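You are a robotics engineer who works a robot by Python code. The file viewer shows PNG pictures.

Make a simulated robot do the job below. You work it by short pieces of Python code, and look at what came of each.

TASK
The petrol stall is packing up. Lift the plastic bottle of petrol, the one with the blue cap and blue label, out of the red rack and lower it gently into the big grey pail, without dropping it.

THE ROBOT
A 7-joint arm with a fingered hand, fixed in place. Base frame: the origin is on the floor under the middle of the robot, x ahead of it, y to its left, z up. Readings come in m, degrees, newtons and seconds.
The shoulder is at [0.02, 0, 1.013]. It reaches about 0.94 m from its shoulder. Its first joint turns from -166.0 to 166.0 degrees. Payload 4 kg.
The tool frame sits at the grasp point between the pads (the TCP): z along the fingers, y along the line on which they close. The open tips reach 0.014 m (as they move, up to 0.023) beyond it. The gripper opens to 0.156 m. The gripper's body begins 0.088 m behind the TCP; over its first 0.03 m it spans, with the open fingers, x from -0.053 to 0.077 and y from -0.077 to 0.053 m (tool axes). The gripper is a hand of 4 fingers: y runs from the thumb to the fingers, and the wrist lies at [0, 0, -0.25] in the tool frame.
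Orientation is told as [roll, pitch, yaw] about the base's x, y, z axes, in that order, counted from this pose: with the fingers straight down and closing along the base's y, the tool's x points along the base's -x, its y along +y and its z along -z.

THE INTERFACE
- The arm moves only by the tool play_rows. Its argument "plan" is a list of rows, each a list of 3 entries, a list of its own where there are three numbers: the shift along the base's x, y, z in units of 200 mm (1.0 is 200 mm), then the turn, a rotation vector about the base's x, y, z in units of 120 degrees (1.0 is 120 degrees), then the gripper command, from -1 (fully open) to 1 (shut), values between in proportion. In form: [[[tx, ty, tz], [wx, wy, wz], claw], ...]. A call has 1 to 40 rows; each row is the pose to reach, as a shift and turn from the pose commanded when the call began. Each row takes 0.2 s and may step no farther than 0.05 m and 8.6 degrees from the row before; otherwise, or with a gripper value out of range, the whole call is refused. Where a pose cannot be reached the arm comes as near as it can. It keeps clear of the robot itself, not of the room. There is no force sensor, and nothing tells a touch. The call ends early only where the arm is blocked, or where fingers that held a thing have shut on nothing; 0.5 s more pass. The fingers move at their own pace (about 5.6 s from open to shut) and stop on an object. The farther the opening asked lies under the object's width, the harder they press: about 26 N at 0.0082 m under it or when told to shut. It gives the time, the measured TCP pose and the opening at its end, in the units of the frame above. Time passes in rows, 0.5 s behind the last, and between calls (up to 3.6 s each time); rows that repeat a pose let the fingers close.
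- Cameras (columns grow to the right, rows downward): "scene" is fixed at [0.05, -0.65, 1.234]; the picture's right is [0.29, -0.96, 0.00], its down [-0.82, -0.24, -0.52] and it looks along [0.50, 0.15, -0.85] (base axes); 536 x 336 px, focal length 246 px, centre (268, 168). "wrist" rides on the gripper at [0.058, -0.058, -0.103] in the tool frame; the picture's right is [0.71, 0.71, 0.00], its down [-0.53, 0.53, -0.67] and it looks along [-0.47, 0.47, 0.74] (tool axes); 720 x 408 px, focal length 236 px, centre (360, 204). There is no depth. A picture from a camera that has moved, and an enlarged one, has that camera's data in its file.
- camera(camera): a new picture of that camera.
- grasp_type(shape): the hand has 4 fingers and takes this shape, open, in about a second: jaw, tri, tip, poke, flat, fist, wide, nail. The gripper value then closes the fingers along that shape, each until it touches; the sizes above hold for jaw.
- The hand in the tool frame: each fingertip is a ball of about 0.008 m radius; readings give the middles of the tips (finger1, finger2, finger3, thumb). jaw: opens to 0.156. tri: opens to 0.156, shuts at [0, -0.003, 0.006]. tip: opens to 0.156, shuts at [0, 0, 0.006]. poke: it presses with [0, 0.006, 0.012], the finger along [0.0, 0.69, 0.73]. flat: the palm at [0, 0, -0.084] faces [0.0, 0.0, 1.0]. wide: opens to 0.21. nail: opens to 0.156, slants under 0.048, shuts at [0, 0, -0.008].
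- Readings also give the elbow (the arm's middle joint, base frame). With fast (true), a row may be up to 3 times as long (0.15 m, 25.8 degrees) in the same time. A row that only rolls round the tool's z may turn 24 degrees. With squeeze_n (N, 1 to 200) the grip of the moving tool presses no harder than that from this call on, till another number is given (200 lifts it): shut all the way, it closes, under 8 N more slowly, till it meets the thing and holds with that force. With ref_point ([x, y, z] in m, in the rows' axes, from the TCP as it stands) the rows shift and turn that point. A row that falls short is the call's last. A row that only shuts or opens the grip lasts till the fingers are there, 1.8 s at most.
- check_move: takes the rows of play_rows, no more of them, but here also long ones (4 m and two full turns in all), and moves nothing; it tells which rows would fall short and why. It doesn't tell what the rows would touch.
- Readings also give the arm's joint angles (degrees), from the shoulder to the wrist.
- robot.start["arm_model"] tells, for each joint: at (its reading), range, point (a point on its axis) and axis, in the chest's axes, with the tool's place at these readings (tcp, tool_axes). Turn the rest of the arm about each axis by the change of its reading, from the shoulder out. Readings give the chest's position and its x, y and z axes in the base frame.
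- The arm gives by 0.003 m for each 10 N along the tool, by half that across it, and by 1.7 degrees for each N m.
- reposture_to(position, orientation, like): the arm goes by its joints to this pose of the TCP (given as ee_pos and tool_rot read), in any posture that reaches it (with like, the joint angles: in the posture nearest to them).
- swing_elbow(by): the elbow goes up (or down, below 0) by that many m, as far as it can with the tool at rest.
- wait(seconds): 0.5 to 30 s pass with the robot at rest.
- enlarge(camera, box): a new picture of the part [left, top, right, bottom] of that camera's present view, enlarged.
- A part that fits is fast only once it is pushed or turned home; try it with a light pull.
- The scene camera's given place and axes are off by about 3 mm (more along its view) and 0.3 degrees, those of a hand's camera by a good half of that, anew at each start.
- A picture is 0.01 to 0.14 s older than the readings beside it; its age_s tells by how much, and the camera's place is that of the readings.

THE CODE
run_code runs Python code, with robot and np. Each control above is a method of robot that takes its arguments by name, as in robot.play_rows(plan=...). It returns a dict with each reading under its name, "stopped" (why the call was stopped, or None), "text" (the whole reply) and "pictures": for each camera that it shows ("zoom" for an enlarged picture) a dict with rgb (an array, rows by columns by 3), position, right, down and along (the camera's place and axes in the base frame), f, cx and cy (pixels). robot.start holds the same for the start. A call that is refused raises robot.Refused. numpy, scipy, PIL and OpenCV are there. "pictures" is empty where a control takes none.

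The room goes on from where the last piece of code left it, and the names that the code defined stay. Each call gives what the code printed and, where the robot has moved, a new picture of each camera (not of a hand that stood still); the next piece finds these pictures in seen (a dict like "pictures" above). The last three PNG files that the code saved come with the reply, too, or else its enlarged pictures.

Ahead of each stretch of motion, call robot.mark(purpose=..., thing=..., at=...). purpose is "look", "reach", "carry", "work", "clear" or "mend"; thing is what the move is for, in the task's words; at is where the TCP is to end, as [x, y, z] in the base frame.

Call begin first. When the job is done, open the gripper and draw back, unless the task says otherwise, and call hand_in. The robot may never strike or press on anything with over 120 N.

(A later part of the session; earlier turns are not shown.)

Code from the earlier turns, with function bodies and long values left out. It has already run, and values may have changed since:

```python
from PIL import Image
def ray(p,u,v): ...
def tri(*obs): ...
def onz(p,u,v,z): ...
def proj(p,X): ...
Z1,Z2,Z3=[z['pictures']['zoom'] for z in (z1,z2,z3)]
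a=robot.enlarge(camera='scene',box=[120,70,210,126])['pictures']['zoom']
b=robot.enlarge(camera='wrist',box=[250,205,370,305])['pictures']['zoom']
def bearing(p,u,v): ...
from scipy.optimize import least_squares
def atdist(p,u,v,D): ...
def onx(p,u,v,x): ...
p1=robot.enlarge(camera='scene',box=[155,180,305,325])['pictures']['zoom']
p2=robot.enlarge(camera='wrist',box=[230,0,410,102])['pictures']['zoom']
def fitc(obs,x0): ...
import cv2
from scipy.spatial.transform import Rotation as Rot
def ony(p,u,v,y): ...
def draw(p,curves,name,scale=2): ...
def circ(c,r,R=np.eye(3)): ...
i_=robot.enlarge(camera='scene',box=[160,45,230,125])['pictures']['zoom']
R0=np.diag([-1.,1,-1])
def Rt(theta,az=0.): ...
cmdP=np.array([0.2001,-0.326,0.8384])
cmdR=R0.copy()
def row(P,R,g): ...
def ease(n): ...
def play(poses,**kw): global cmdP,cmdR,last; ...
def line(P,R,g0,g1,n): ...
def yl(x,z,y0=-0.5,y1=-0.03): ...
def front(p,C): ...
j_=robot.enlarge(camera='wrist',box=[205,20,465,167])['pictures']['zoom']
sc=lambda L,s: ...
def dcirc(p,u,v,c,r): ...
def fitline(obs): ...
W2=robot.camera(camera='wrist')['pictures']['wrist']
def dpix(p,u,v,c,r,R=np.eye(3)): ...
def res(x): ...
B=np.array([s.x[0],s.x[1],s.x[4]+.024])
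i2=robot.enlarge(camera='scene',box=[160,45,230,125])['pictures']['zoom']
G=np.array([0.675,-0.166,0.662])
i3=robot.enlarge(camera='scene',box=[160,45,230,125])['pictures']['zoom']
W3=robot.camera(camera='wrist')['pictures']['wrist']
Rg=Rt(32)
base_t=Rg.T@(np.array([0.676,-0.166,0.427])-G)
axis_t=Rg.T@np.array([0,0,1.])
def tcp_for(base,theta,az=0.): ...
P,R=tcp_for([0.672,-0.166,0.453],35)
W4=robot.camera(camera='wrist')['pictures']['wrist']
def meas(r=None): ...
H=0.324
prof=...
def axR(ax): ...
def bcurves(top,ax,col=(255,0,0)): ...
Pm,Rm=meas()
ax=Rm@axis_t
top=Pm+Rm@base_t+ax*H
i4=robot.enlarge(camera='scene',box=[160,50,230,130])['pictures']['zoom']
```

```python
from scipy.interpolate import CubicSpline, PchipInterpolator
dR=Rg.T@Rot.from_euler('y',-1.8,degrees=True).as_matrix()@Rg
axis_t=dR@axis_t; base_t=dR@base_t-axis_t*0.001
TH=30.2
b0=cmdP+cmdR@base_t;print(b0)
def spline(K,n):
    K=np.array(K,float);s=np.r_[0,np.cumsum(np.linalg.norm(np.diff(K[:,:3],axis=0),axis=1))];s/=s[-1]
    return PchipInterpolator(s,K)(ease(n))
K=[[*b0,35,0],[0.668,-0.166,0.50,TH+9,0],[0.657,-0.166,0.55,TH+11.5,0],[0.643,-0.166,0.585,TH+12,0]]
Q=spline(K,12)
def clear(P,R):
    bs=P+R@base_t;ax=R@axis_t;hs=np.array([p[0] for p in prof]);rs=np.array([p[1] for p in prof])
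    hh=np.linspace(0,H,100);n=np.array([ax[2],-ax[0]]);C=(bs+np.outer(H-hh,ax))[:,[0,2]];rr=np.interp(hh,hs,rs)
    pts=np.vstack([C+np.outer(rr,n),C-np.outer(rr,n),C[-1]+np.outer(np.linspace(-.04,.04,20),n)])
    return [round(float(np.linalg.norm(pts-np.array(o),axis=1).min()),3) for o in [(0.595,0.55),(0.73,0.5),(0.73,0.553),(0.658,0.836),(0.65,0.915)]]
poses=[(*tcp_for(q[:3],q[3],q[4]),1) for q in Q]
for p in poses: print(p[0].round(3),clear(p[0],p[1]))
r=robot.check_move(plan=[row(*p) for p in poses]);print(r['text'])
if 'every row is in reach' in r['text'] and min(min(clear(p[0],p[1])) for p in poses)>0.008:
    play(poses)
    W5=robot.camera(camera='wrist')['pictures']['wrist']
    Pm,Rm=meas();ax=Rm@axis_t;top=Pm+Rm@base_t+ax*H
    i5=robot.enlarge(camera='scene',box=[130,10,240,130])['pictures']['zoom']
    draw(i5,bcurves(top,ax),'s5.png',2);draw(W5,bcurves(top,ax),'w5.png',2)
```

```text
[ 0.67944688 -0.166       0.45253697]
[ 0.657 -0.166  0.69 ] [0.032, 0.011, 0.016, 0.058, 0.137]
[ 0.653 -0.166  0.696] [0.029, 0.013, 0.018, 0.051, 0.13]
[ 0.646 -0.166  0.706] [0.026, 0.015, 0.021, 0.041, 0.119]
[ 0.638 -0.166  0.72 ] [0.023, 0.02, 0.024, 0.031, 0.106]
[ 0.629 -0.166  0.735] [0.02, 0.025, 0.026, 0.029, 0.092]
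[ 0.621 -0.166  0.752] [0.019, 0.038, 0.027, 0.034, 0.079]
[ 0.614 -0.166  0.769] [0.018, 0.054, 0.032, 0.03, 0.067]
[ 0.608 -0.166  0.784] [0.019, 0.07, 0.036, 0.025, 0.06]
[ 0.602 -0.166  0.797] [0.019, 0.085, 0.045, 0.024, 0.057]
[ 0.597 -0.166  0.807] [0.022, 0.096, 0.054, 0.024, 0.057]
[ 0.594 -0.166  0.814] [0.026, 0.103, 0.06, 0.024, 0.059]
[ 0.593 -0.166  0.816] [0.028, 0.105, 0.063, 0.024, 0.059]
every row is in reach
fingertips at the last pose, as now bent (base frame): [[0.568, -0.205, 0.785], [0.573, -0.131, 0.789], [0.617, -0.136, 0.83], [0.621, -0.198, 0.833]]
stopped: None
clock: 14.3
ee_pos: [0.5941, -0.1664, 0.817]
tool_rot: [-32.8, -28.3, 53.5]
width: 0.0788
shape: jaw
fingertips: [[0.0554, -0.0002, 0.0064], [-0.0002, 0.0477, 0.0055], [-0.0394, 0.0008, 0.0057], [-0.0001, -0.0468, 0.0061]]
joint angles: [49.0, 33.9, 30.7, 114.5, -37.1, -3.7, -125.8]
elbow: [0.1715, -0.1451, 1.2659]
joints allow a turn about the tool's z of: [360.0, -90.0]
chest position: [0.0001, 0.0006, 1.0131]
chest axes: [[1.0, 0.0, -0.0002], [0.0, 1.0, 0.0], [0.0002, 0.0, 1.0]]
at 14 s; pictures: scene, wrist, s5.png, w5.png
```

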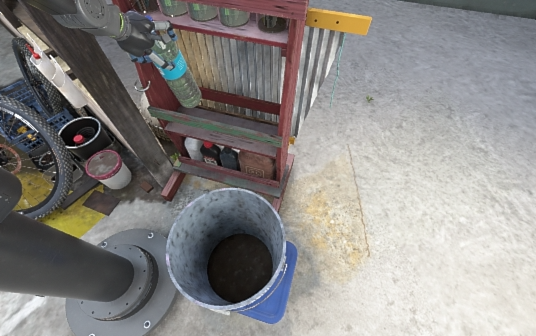

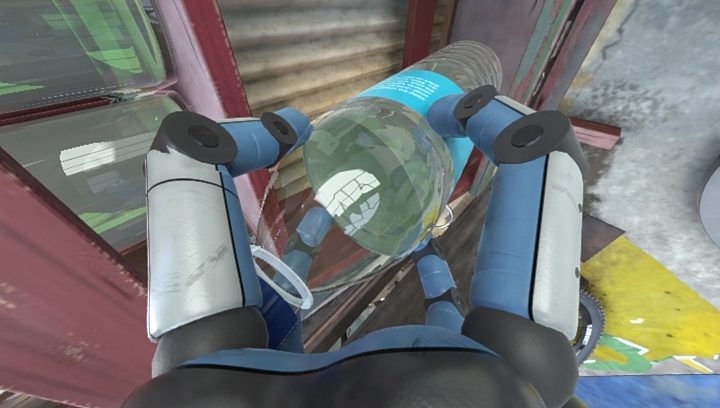

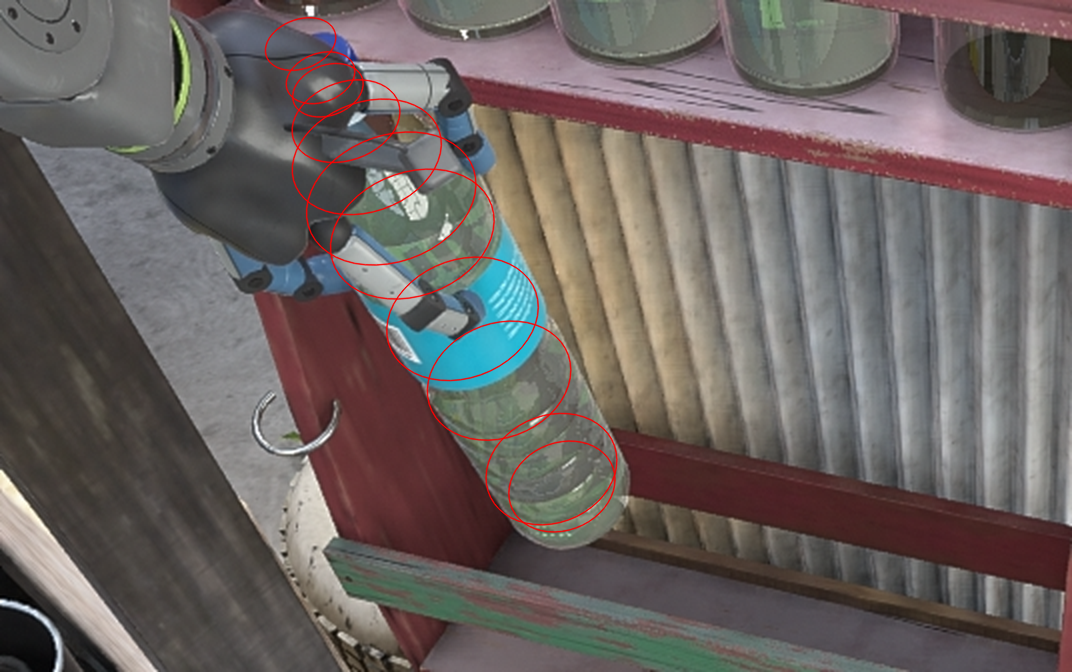

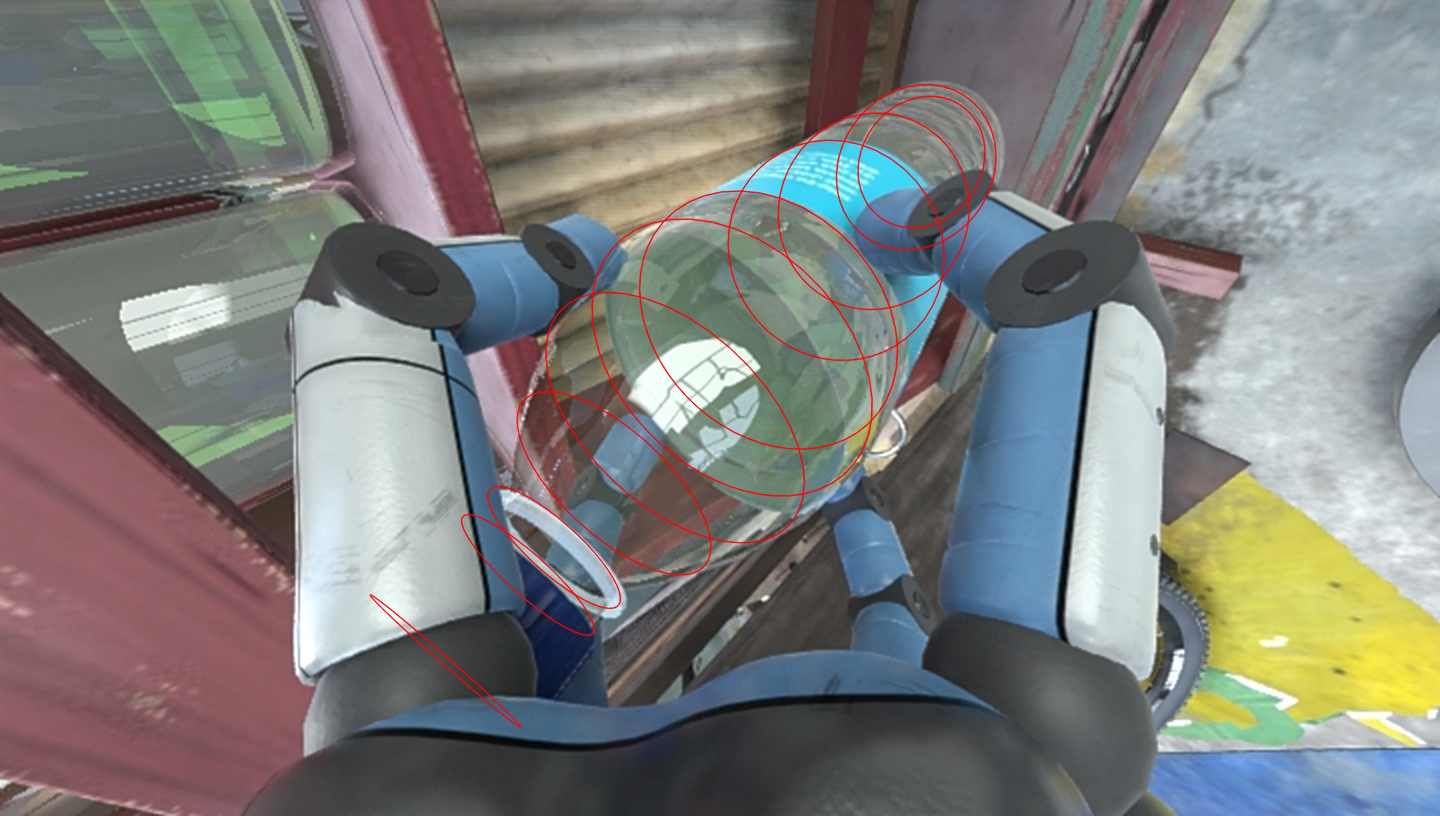

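```python
dR=Rg.T@Rot.from_euler('y',0.6,degrees=True).as_matrix()@Rg
axis_t=dR@axis_t; base_t=dR@base_t;TH=30.7
b0=cmdP+cmdR@base_t
K=[[*b0,42.2,0],[0.60,-0.168,0.613,TH+10,0],[0.52,-0.19,0.643,TH+5.5,-6],[0.40,-0.30,0.66,TH+1,-27],[0.28,-0.43,0.66,TH,-50],[0.193,-0.523,0.645,TH,-65]]
Q=spline(K,28)
poses=[(*tcp_for(q[:3],q[3],q[4]),1) for q in Q]
print([min(clear(p[0],p[1])) for p in poses[:10]])
r=robot.check_move(plan=[row(*p) for p in poses]);print(r['text'])
if 'every row is in reach' in r['text']:
    robot.mark(purpose='carry',thing='plastic bottle of petrol, into the big grey pail',at=[0.192,-0.522,0.485])
    play(poses)
    W6=robot.camera(camera='wrist')['pictures']['wrist']
    Pm,Rm=meas();ax=Rm@axis_t;top=Pm+Rm@base_t+ax*H
    pail=[(circ([0.1812,-0.5014,0.6],0.1524),(255,255,0)),(circ([0.1829,-0.4999,0.2484],0.1229),(255,255,0))]
    draw(W6,bcurves(top,ax)+pail,'w6.png',2);print(ax,top-ax*H)
```

```text
[0.024, 0.027, 0.033, 0.04, 0.05, 0.063, 0.078, 0.093, 0.105, 0.119]
every row is in reach
fingertips at the last pose, as now bent (base frame): [[0.145, -0.511, 0.856], [0.213, -0.484, 0.859], [0.231, -0.534, 0.89], [0.176, -0.565, 0.893]]
stopped: None
clock: 20.2
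ee_pos: [0.1939, -0.5241, 0.8807]
tool_rot: [-22.7, -21.4, -15.6]
width: 0.0787
shape: jaw
fingertips: [[0.0554, -0.0002, 0.0064], [-0.0002, 0.0477, 0.0055], [-0.0394, 0.0008, 0.0057], [-0.0001, -0.0468, 0.0061]]
joint angles: [110.4, 21.4, 41.5, 115.7, -28.2, 19.1, -120.4]
elbow: [-0.0069, -0.1425, 1.3078]
joints allow a turn about the tool's z of: [360.0, -80.0]
chest position: [0.0, 0.0004, 1.0131]
chest axes: [[1.0, 0.0, -0.0001], [0.0, 1.0, 0.0002], [0.0001, -0.0002, 1.0]]
[-0.00358599 -0.00164071  0.99999222] [ 0.19517078 -0.52461823  0.64470187]
at 20 s; pictures: scene, wrist, w6.png
```

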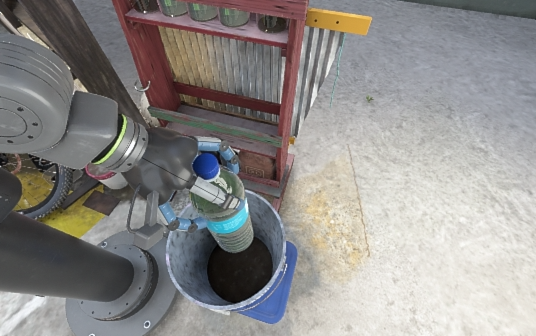

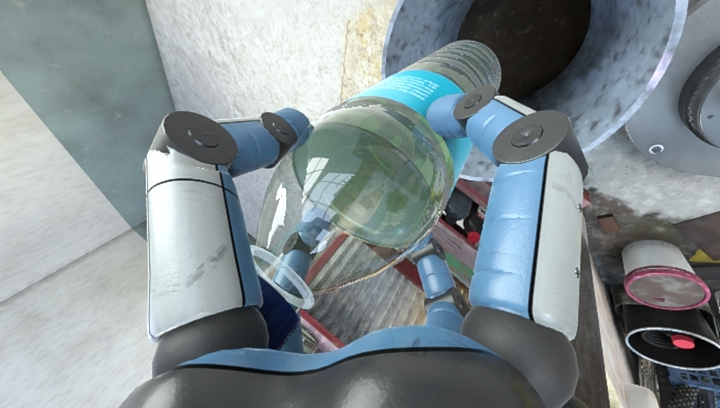

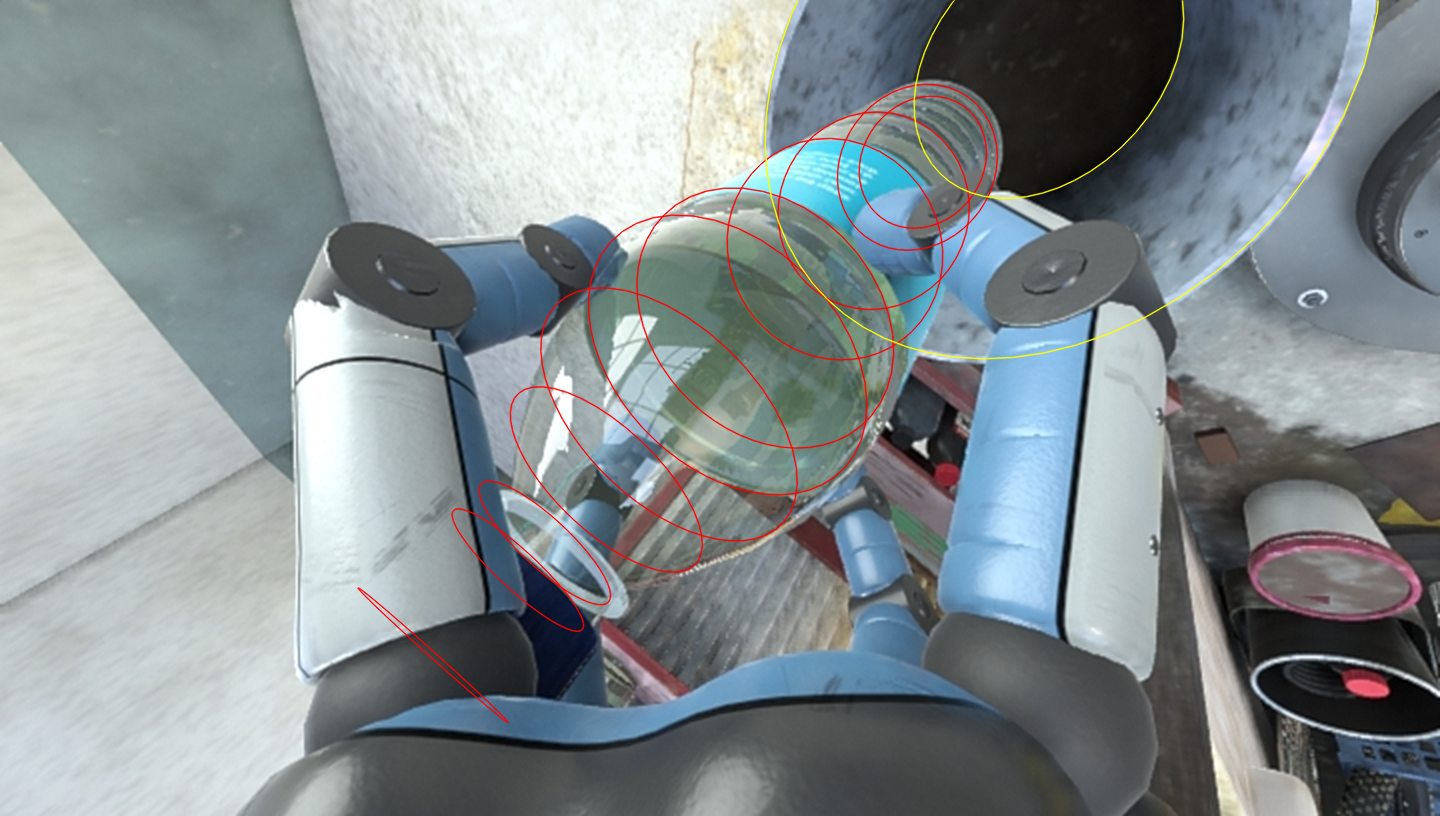

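```python
m6=robot.enlarge(camera='wrist',box=[370,0,710,192])['pictures']['zoom']
n6=robot.enlarge(camera='scene',box=[150,140,290,270])['pictures']['zoom']
draw(n6,bcurves(top,ax),'s6.png',3)
P,R=tcp_for([0.200,-0.519,0.29],TH-0.3,-65)
poses=line(P,R,1,1,18)
r=robot.check_move(plan=[row(*p) for p in poses]);print(r['text'])
if 'every row is in reach' in r['text']:
    robot.mark(purpose='carry',thing='plastic bottle of petrol, into the big grey pail',at=[0.199,-0.518,0.485])
    play(poses)
    W7=robot.camera(camera='wrist')['pictures']['wrist']
    Pm,Rm=meas();ax=Rm@axis_t;top=Pm+Rm@base_t+ax*H
    draw(W7,[(front(W7,pail[1][0]),(255,255,0))],'w7.png',2);print(ax,top-ax*H)
    n7=robot.enlarge(camera='scene',box=[140,170,305,325])['pictures']['zoom']
    draw(n7,pail,'s7.png',2)
```

```text
every row is in reach
fingertips at the last pose, as now bent (base frame): [[0.152, -0.508, 0.502], [0.22, -0.481, 0.504], [0.238, -0.532, 0.535], [0.184, -0.562, 0.538]]
stopped: None
clock: 24.2
ee_pos: [0.1993, -0.5195, 0.5273]
tool_rot: [-22.9, -21.3, -15.6]
width: 0.079
shape: jaw
fingertips: [[0.0551, 0.0016, 0.0059], [-0.0002, 0.0477, 0.0055], [-0.0394, 0.0008, 0.0057], [-0.0001, -0.0468, 0.0061]]
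joint angles: [61.3, 70.4, -11.9, 100.0, -25.5, -23.4, -105.8]
elbow: [0.1666, -0.2853, 1.0906]
joints allow a turn about the tool's z of: [360.0, -150.0]
chest position: [0.0, 0.0005, 1.0131]
chest axes: [[1.0, 0.0, -0.0001], [0.0, 1.0, 0.0002], [0.0001, -0.0002, 1.0]]
[-0.00103107  0.00102421  0.99999894] [ 0.19996667 -0.52064769  0.29130161]
at 24 s; pictures: scene, wrist, s6.png, w7.png, s7.png
```

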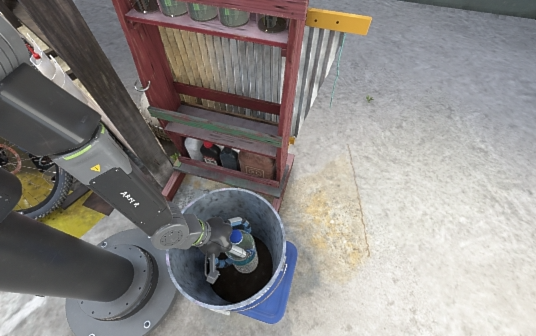

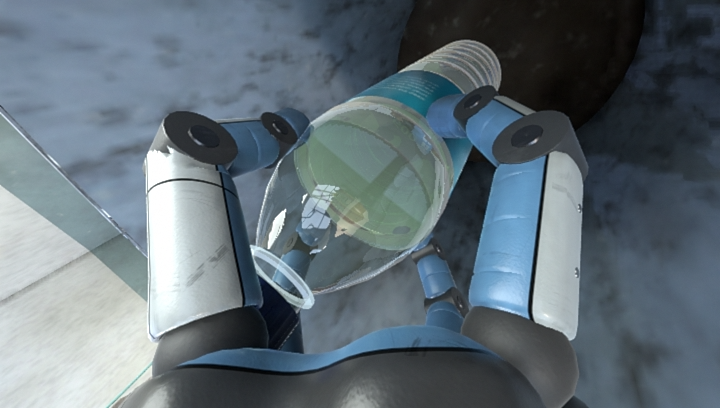

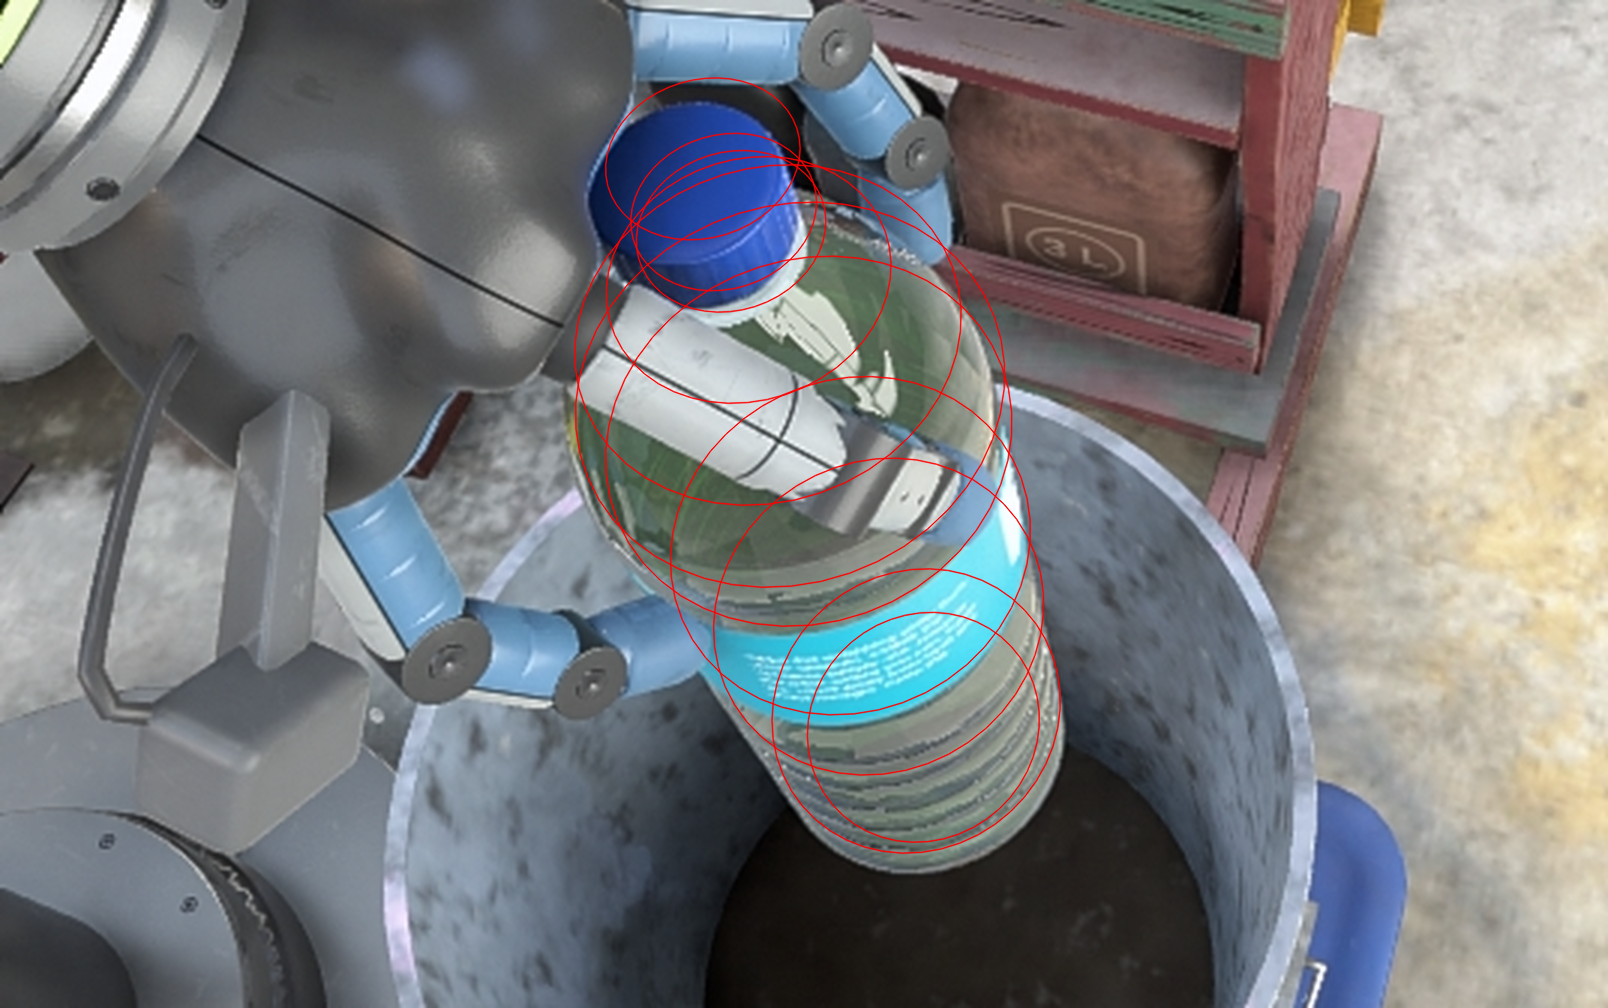

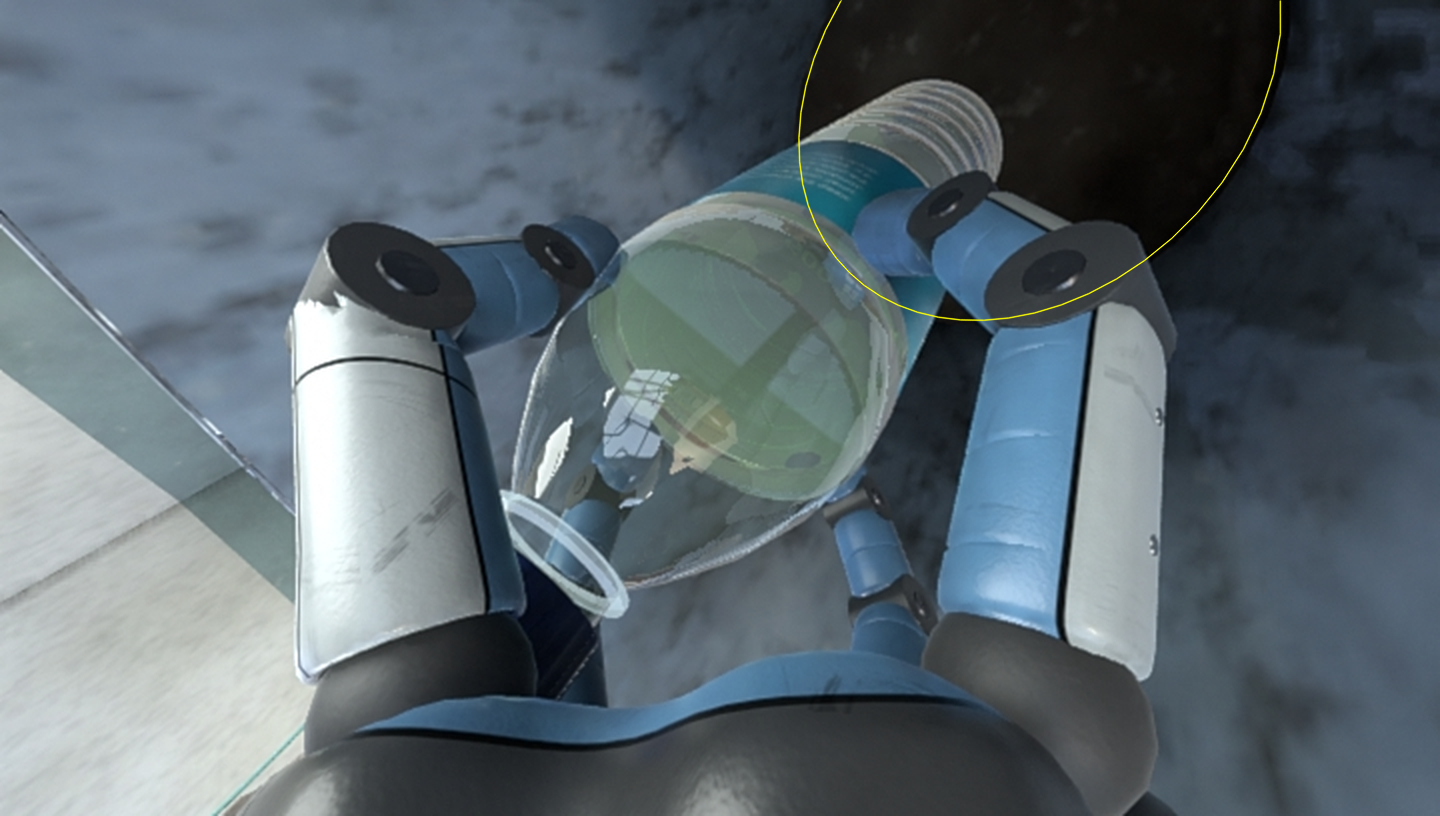

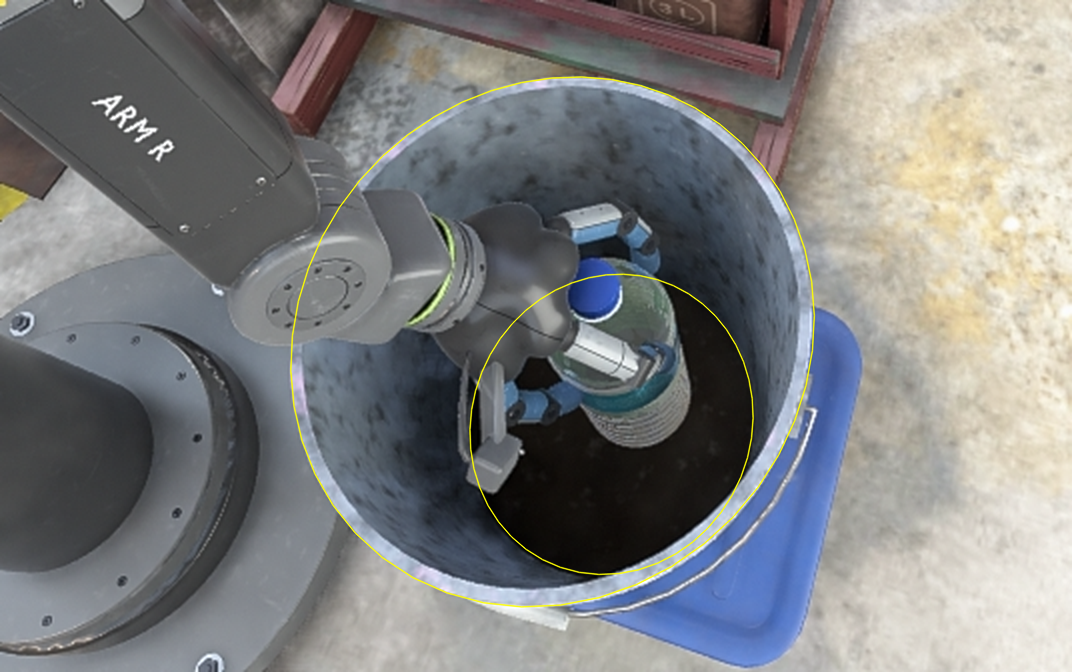

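```python
m7=robot.enlarge(camera='wrist',box=[380,0,670,164])['pictures']['zoom']
from scipy.ndimage import map_coordinates,gaussian_filter
def edgepts(p,c,r,angs):
    im=gaussian_filter(p['rgb'].astype(float),(1.2,1.2,0));f=im[...,2]-im[...,0]*0.8
    out=[]
    for t in np.radians(angs):
        rr=np.linspace(r-.012,r+.012,97);X=np.array(c)+np.stack([rr*np.cos(t),rr*np.sin(t),0*rr],1);q=proj(p,X)
        if q.min()<3 or q[:,0].max()>im.shape[1]-3 or q[:,1].max()>im.shape[0]-3: continue
        v=map_coordinates(f,[q[:,1]-.5,q[:,0]-.5],order=1);br=map_coordinates(im.mean(2),[q[:,1]-.5,q[:,0]-.5],order=1)
        if br[:25].max()>45 or br.max()>110: continue
        g=v[8:]-v[:-8];i=np.argmax(g)+4
        if g.max()>2.5: out.append(tuple(q[i]))
    return out
obs=[(p,edgepts(p,[0.182,-0.5,0.255],0.122,np.arange(0,360,4))) for p in (p1,p2,m6,m7)]
print([len(o[1]) for o in obs])
def fit2(obs):
    s=least_squares(lambda x:[dpix(p,u,v,x[:3],x[3]) for p,pts in obs for u,v in pts],[.182,-.5,.255,.122],x_scale=.001,loss='cauchy',f_scale=.5);return s.x.round(4),np.median(np.abs(s.fun)).round(2)
print('all',fit2(obs));print('wrist only',fit2(obs[1:]))
ims=[]
for p,pts in obs[2:]:
    im=(255*(p['rgb']/255.)**.5).astype(np.uint8).copy()
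    for u,v in pts: cv2.circle(im,(int(u),int(v)),2,(255,0,0),1)
    ims.append(im)
Image.fromarray(np.vstack(ims)).save('fl.png')
print('shelf back edge',fitline([(j_,457,2),(j_,449,325),(a,362,207),(b,372,175)]),fitline([(j_,457,2),(j_,449,325),(W2,425,2),(b,372,175)]))
print('shelf corner',tri((j_,449,327),(a,362,207),(b,372,175)))
```

```text
[63, 26, 32, 21]
all (array([ 0.1815, -0.5001,  0.2561,  0.1235]), np.float64(0.41))
wrist only (array([ 0.1828, -0.4995,  0.2611,  0.122 ]), np.float64(0.29))
shelf back edge (array([0.7413, 0.4206]), array([ 0.0001, -0.0012,  0.0024, -0.0013])) (array([0.7413, 0.4221]), array([ 0.0009, -0.0004, -0.0003, -0.0001]))
shelf corner (array([ 0.7436, -0.0213,  0.4181]), [0.0047, 0.0037, 0.0026])
at 24 s; pictures: fl.png
```

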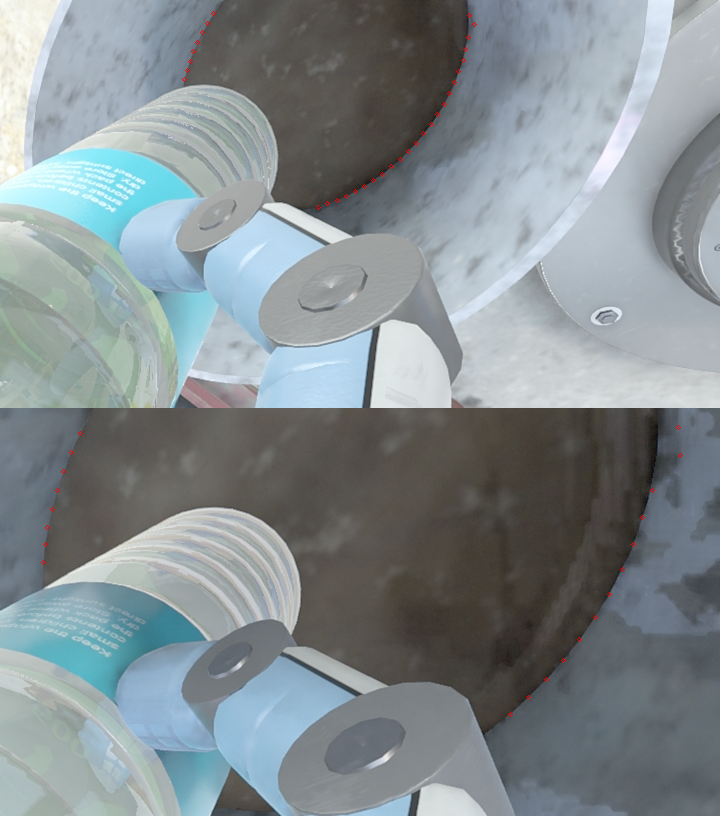

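```python
print(cmdP)
robot.mark(purpose='carry',thing='plastic bottle of petrol, onto the floor of the big grey pail',at=[cmdP[0],cmdP[1],0.497])
play(line([cmdP[0],cmdP[1],0.497],cmdR,1,1,9))
W8=robot.camera(camera='wrist')['pictures']['wrist']
m8=robot.enlarge(camera='wrist',box=[380,0,670,164])['pictures']['zoom']
Image.fromarray(np.hstack([q['rgb'][20:360,180:560] for q in (W7,W8)])).resize((1520,680),Image.LANCZOS).save('cmp.png')
Image.fromarray(np.vstack([(255*(q['rgb']/255.)**.6).astype(np.uint8) for q in (m7,m8)])).save('fl.png')
Image.fromarray(np.dstack([W7['rgb'][...,1],W8['rgb'][...,1],W8['rgb'][...,1]])).resize((1440,816),Image.LANCZOS).save('diff.png')
```

```text
[ 0.20027369 -0.51958693  0.52600123]
stopped: None
clock: 26.3
ee_pos: [0.2002, -0.5191, 0.4975]
tool_rot: [-22.9, -21.3, -15.6]
width: 0.079
shape: jaw
fingertips: [[0.0551, 0.0016, 0.0059], [-0.0002, 0.0477, 0.0055], [-0.0394, 0.0008, 0.0057], [-0.0001, -0.0468, 0.0061]]
joint angles: [61.0, 75.6, -12.3, 95.8, -24.5, -24.4, -105.5]
elbow: [0.1711, -0.2861, 1.0576]
joints allow a turn about the tool's z of: [360.0, -150.0]
chest position: [0.0, 0.0005, 1.0131]
chest axes: [[1.0, 0.0, -0.0001], [0.0, 1.0, 0.0002], [0.0001, -0.0002, 1.0]]
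at 26 s; pictures: scene, wrist, cmp.png, fl.png, diff.png
```

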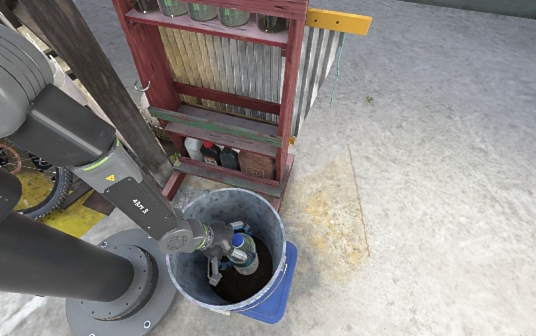

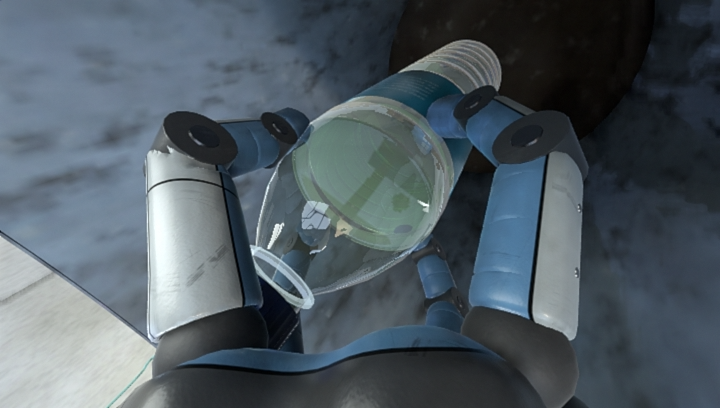

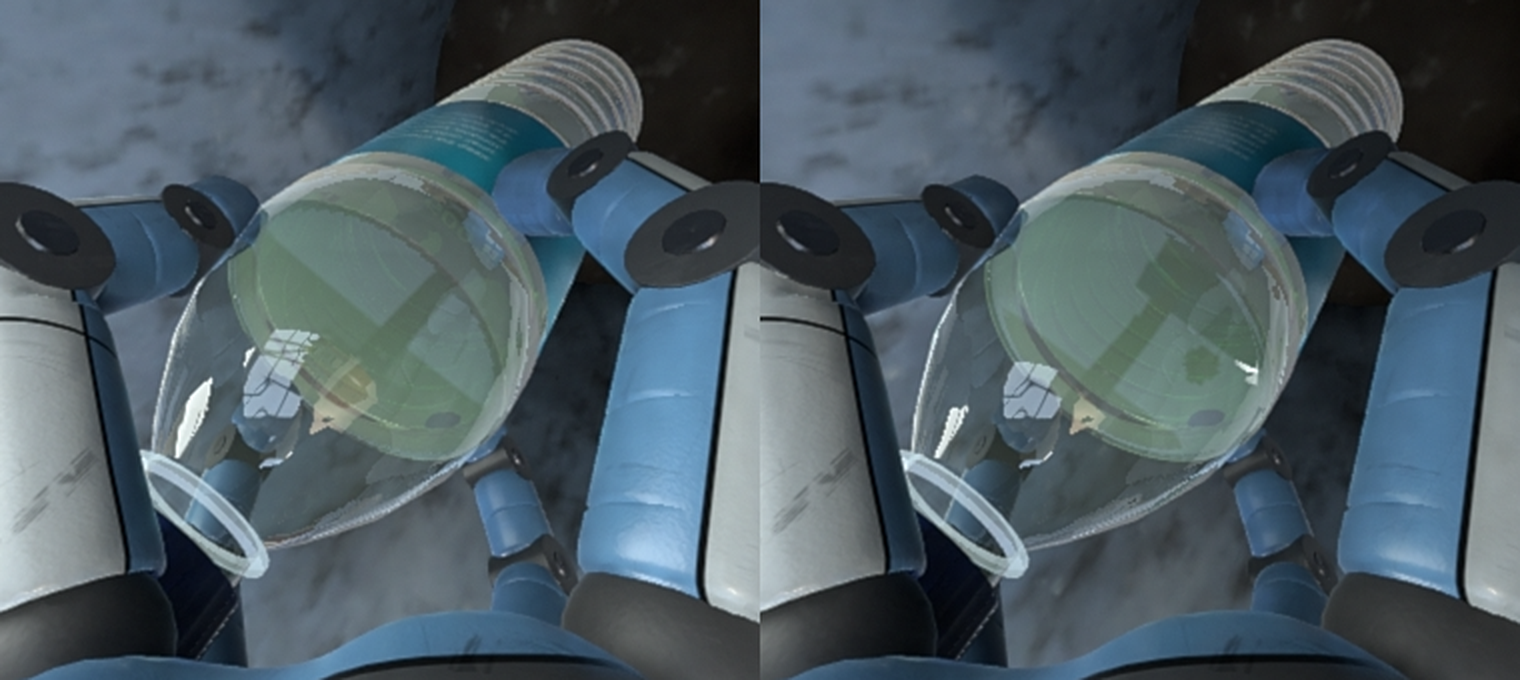

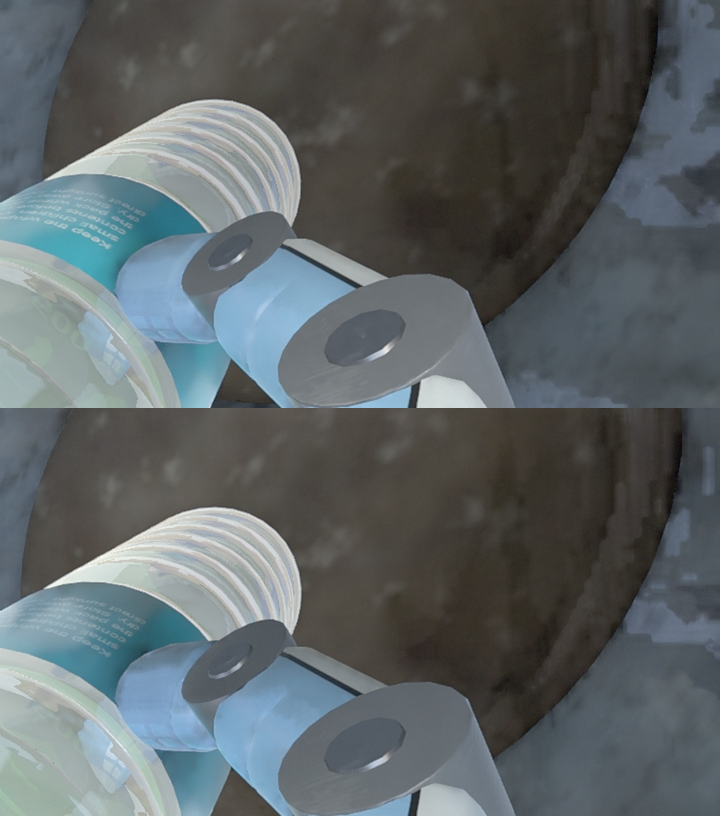

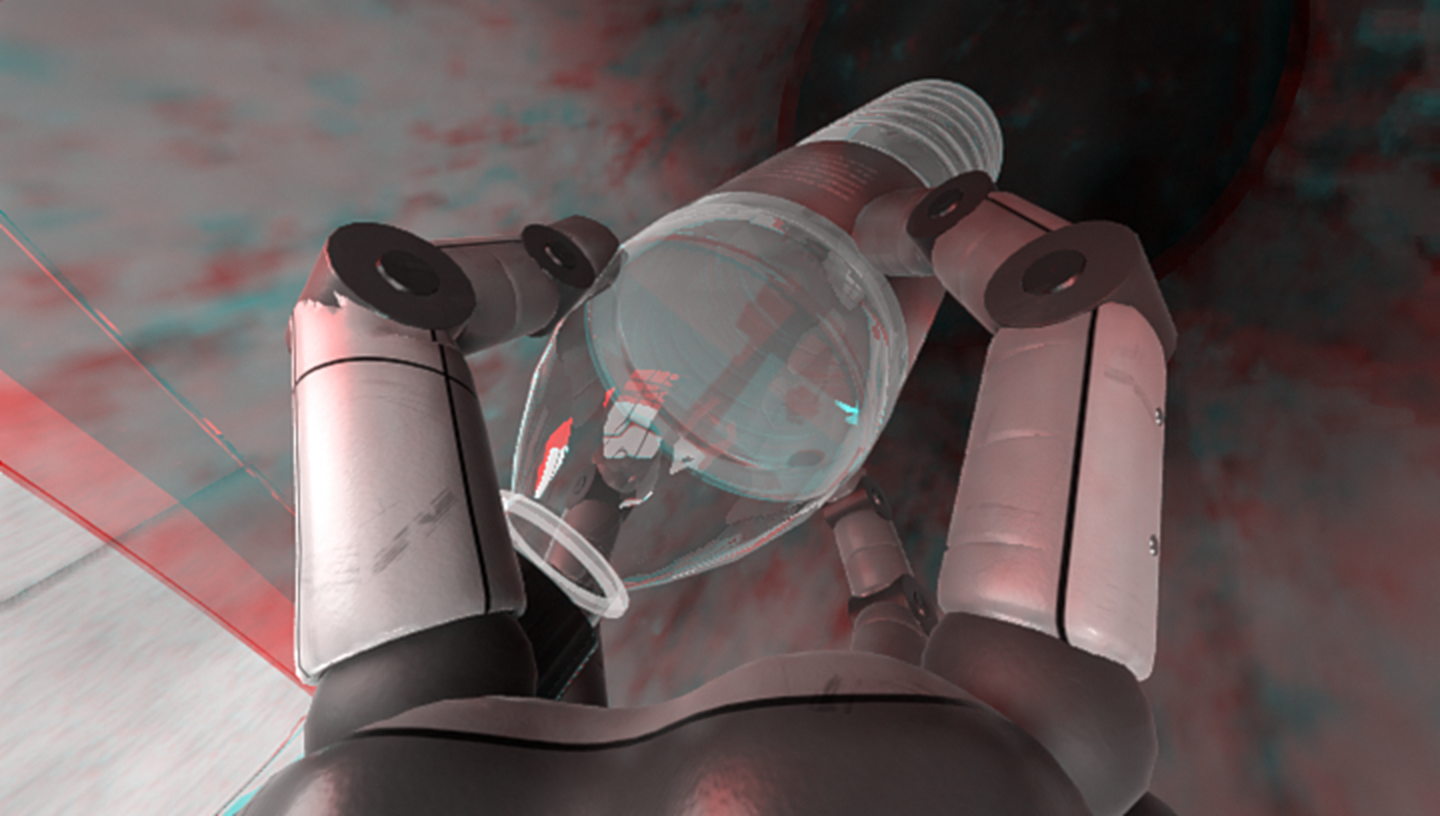

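```python
robot.mark(purpose='carry',thing='plastic bottle of petrol, onto the floor of the big grey pail',at=[cmdP[0],cmdP[1],0.492])
play(line([cmdP[0],cmdP[1],0.492],cmdR,1,1,3))
W9=robot.camera(camera='wrist')['pictures']['wrist']
print(W8['position'],W9['position'])
Image.fromarray(np.dstack([W8['rgb'][...,1],W9['rgb'][...,1],W9['rgb'][...,1]])).resize((1440,816),Image.LANCZOS).save('diff.png')
```

```text
stopped: None
clock: 27.5
ee_pos: [0.2016, -0.5209, 0.4939]
tool_rot: [-22.5, -21.1, -15.7]
width: 0.079
shape: jaw
fingertips: [[0.0539, 0.0005, 0.0056], [-0.0002, 0.0477, 0.0055], [-0.0402, -0.0005, 0.006], [-0.0001, -0.0468, 0.0061]]
joint angles: [61.2, 75.9, -12.0, 95.2, -25.0, -23.8, -105.2]
elbow: [0.1717, -0.2867, 1.0569]
joints allow a turn about the tool's z of: [360.0, -150.0]
chest position: [-0.0001, 0.0006, 1.0131]
chest axes: [[1.0, 0.0, 0.0], [0.0, 1.0, 0.0001], [0.0, -0.0001, 1.0]]
[ 0.1041 -0.5056  0.5862] [ 0.1051 -0.5063  0.5843]
at 28 s; pictures: scene, wrist, diff.png
```

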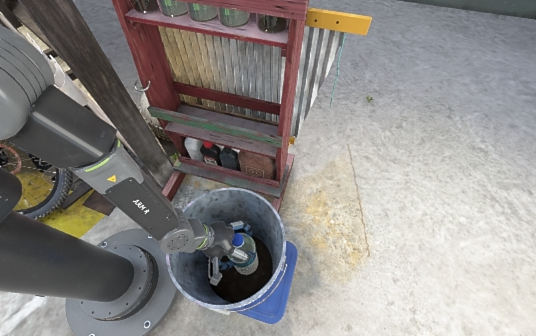

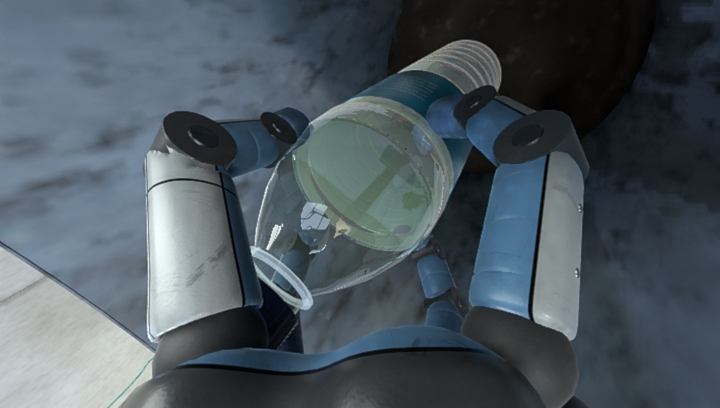

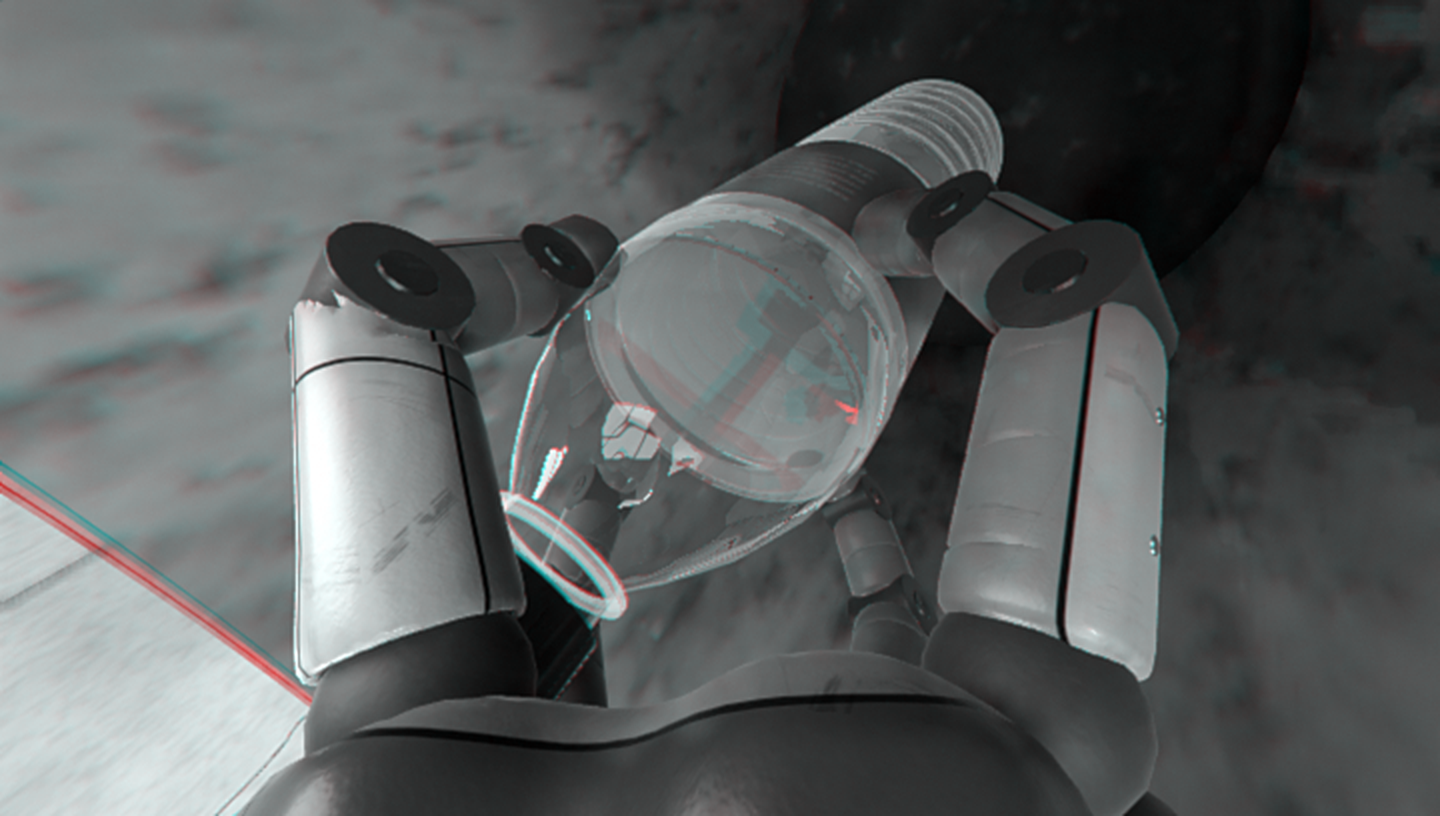

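```python
robot.mark(purpose='clear',thing='plastic bottle of petrol, standing in the big grey pail',at=[0.196,-0.51,0.76])
P=np.array([cmdP[0],cmdP[1],0.494])
play([(P,cmdR,-0.1),(P,cmdR,-0.72)])
n9=robot.enlarge(camera='scene',box=[140,170,305,325])['pictures']['zoom']
draw(n9,pail[:1],'s9.png',2)
```

```text
stopped: None
clock: 29.2
ee_pos: [0.2016, -0.5207, 0.4937]
tool_rot: [-22.4, -21.0, -15.8]
width: 0.1358
shape: jaw
fingertips: [[0.0763, 0.0, 0.0069], [0.0008, 0.0756, 0.0072], [-0.0752, 0.0006, 0.0058], [-0.0002, -0.0764, 0.0066]]
joint angles: [61.2, 75.9, -12.0, 95.2, -25.1, -23.6, -105.1]
elbow: [0.1717, -0.2867, 1.0569]
joints allow a turn about the tool's z of: [360.0, -150.0]
chest position: [-0.0001, 0.0006, 1.0131]
chest axes: [[1.0, 0.0, 0.0], [0.0, 1.0, 0.0], [0.0, 0.0, 1.0]]
at 29 s; pictures: scene, wrist, s9.png
```

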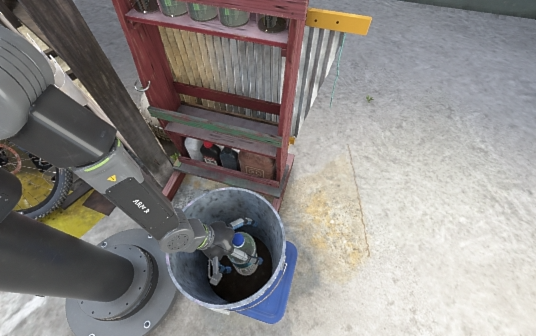

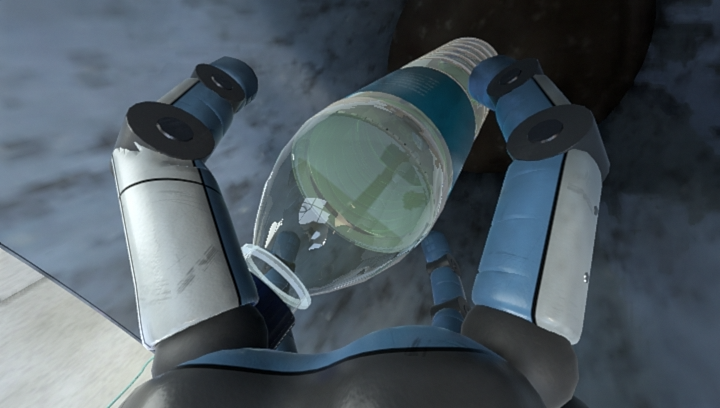

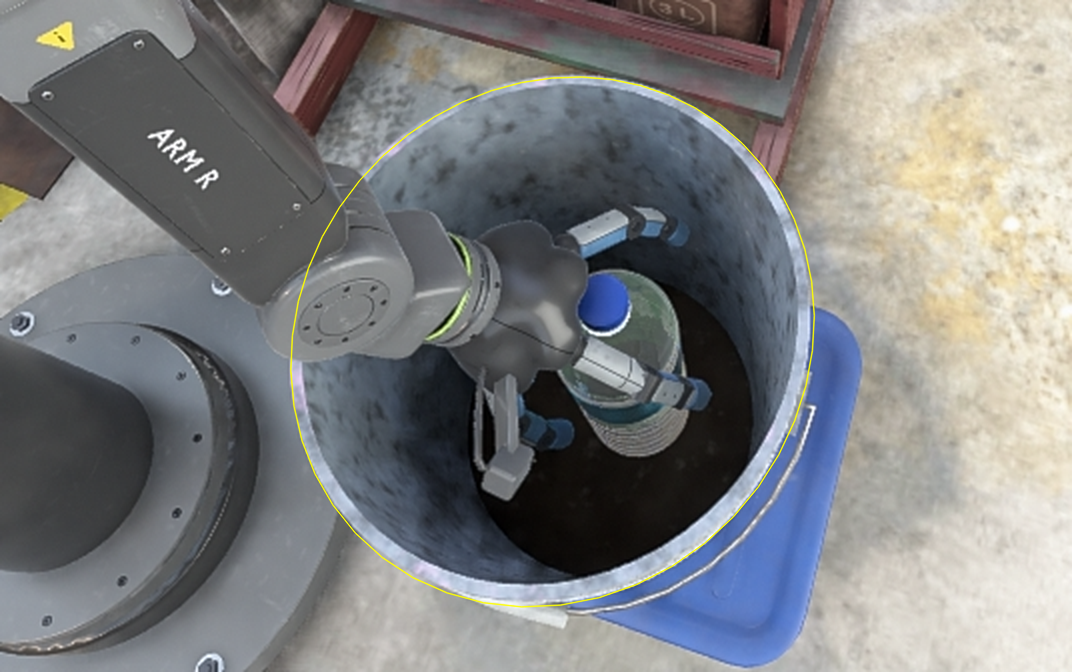

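```python
K=[[*cmdP,-0.72],[0.197,-0.515,0.60,-0.72],[0.195,-0.508,0.68,-0.85],[0.19,-0.47,0.80,-1]]
Q=spline(K,13)
poses=[(q[:3],cmdR.copy(),max(-1,q[3])) for q in Q]
robot.mark(purpose='clear',thing='plastic bottle of petrol, standing in the big grey pail',at=[0.19,-0.47,0.80])
play(poses)
n10=robot.enlarge(camera='scene',box=[155,180,305,325])['pictures']['zoom']
Image.fromarray(np.hstack([p1['rgb'],n10['rgb']])).resize((1608,504),Image.LANCZOS).save('pail.png')
Z10=robot.enlarge(camera='scene',box=[110,0,330,210])['pictures']['zoom']
Image.fromarray(np.hstack([Z1['rgb'],Z10['rgb']])).resize((1608,504),Image.LANCZOS).save('rack.png')
```

```text
stopped: None
clock: 32.5
ee_pos: [0.1892, -0.4705, 0.7997]
tool_rot: [-22.4, -21.0, -15.7]
width: 0.1549
shape: jaw
fingertips: [[0.0863, 0.0001, 0.0059], [0.0007, 0.0857, 0.0059], [-0.0857, 0.0, 0.0062], [0.0004, -0.0858, 0.0069]]
joint angles: [86.6, 21.5, 15.6, 127.2, -32.2, 2.3, -111.8]
elbow: [0.0405, -0.1524, 1.302]
joints allow a turn about the tool's z of: [360.0, -110.0]
chest position: [-0.0001, 0.0006, 1.0131]
chest axes: [[1.0, 0.0, 0.0], [0.0, 1.0, 0.0], [0.0, 0.0, 1.0]]
at 32 s; pictures: scene, wrist, pail.png, rack.png
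```

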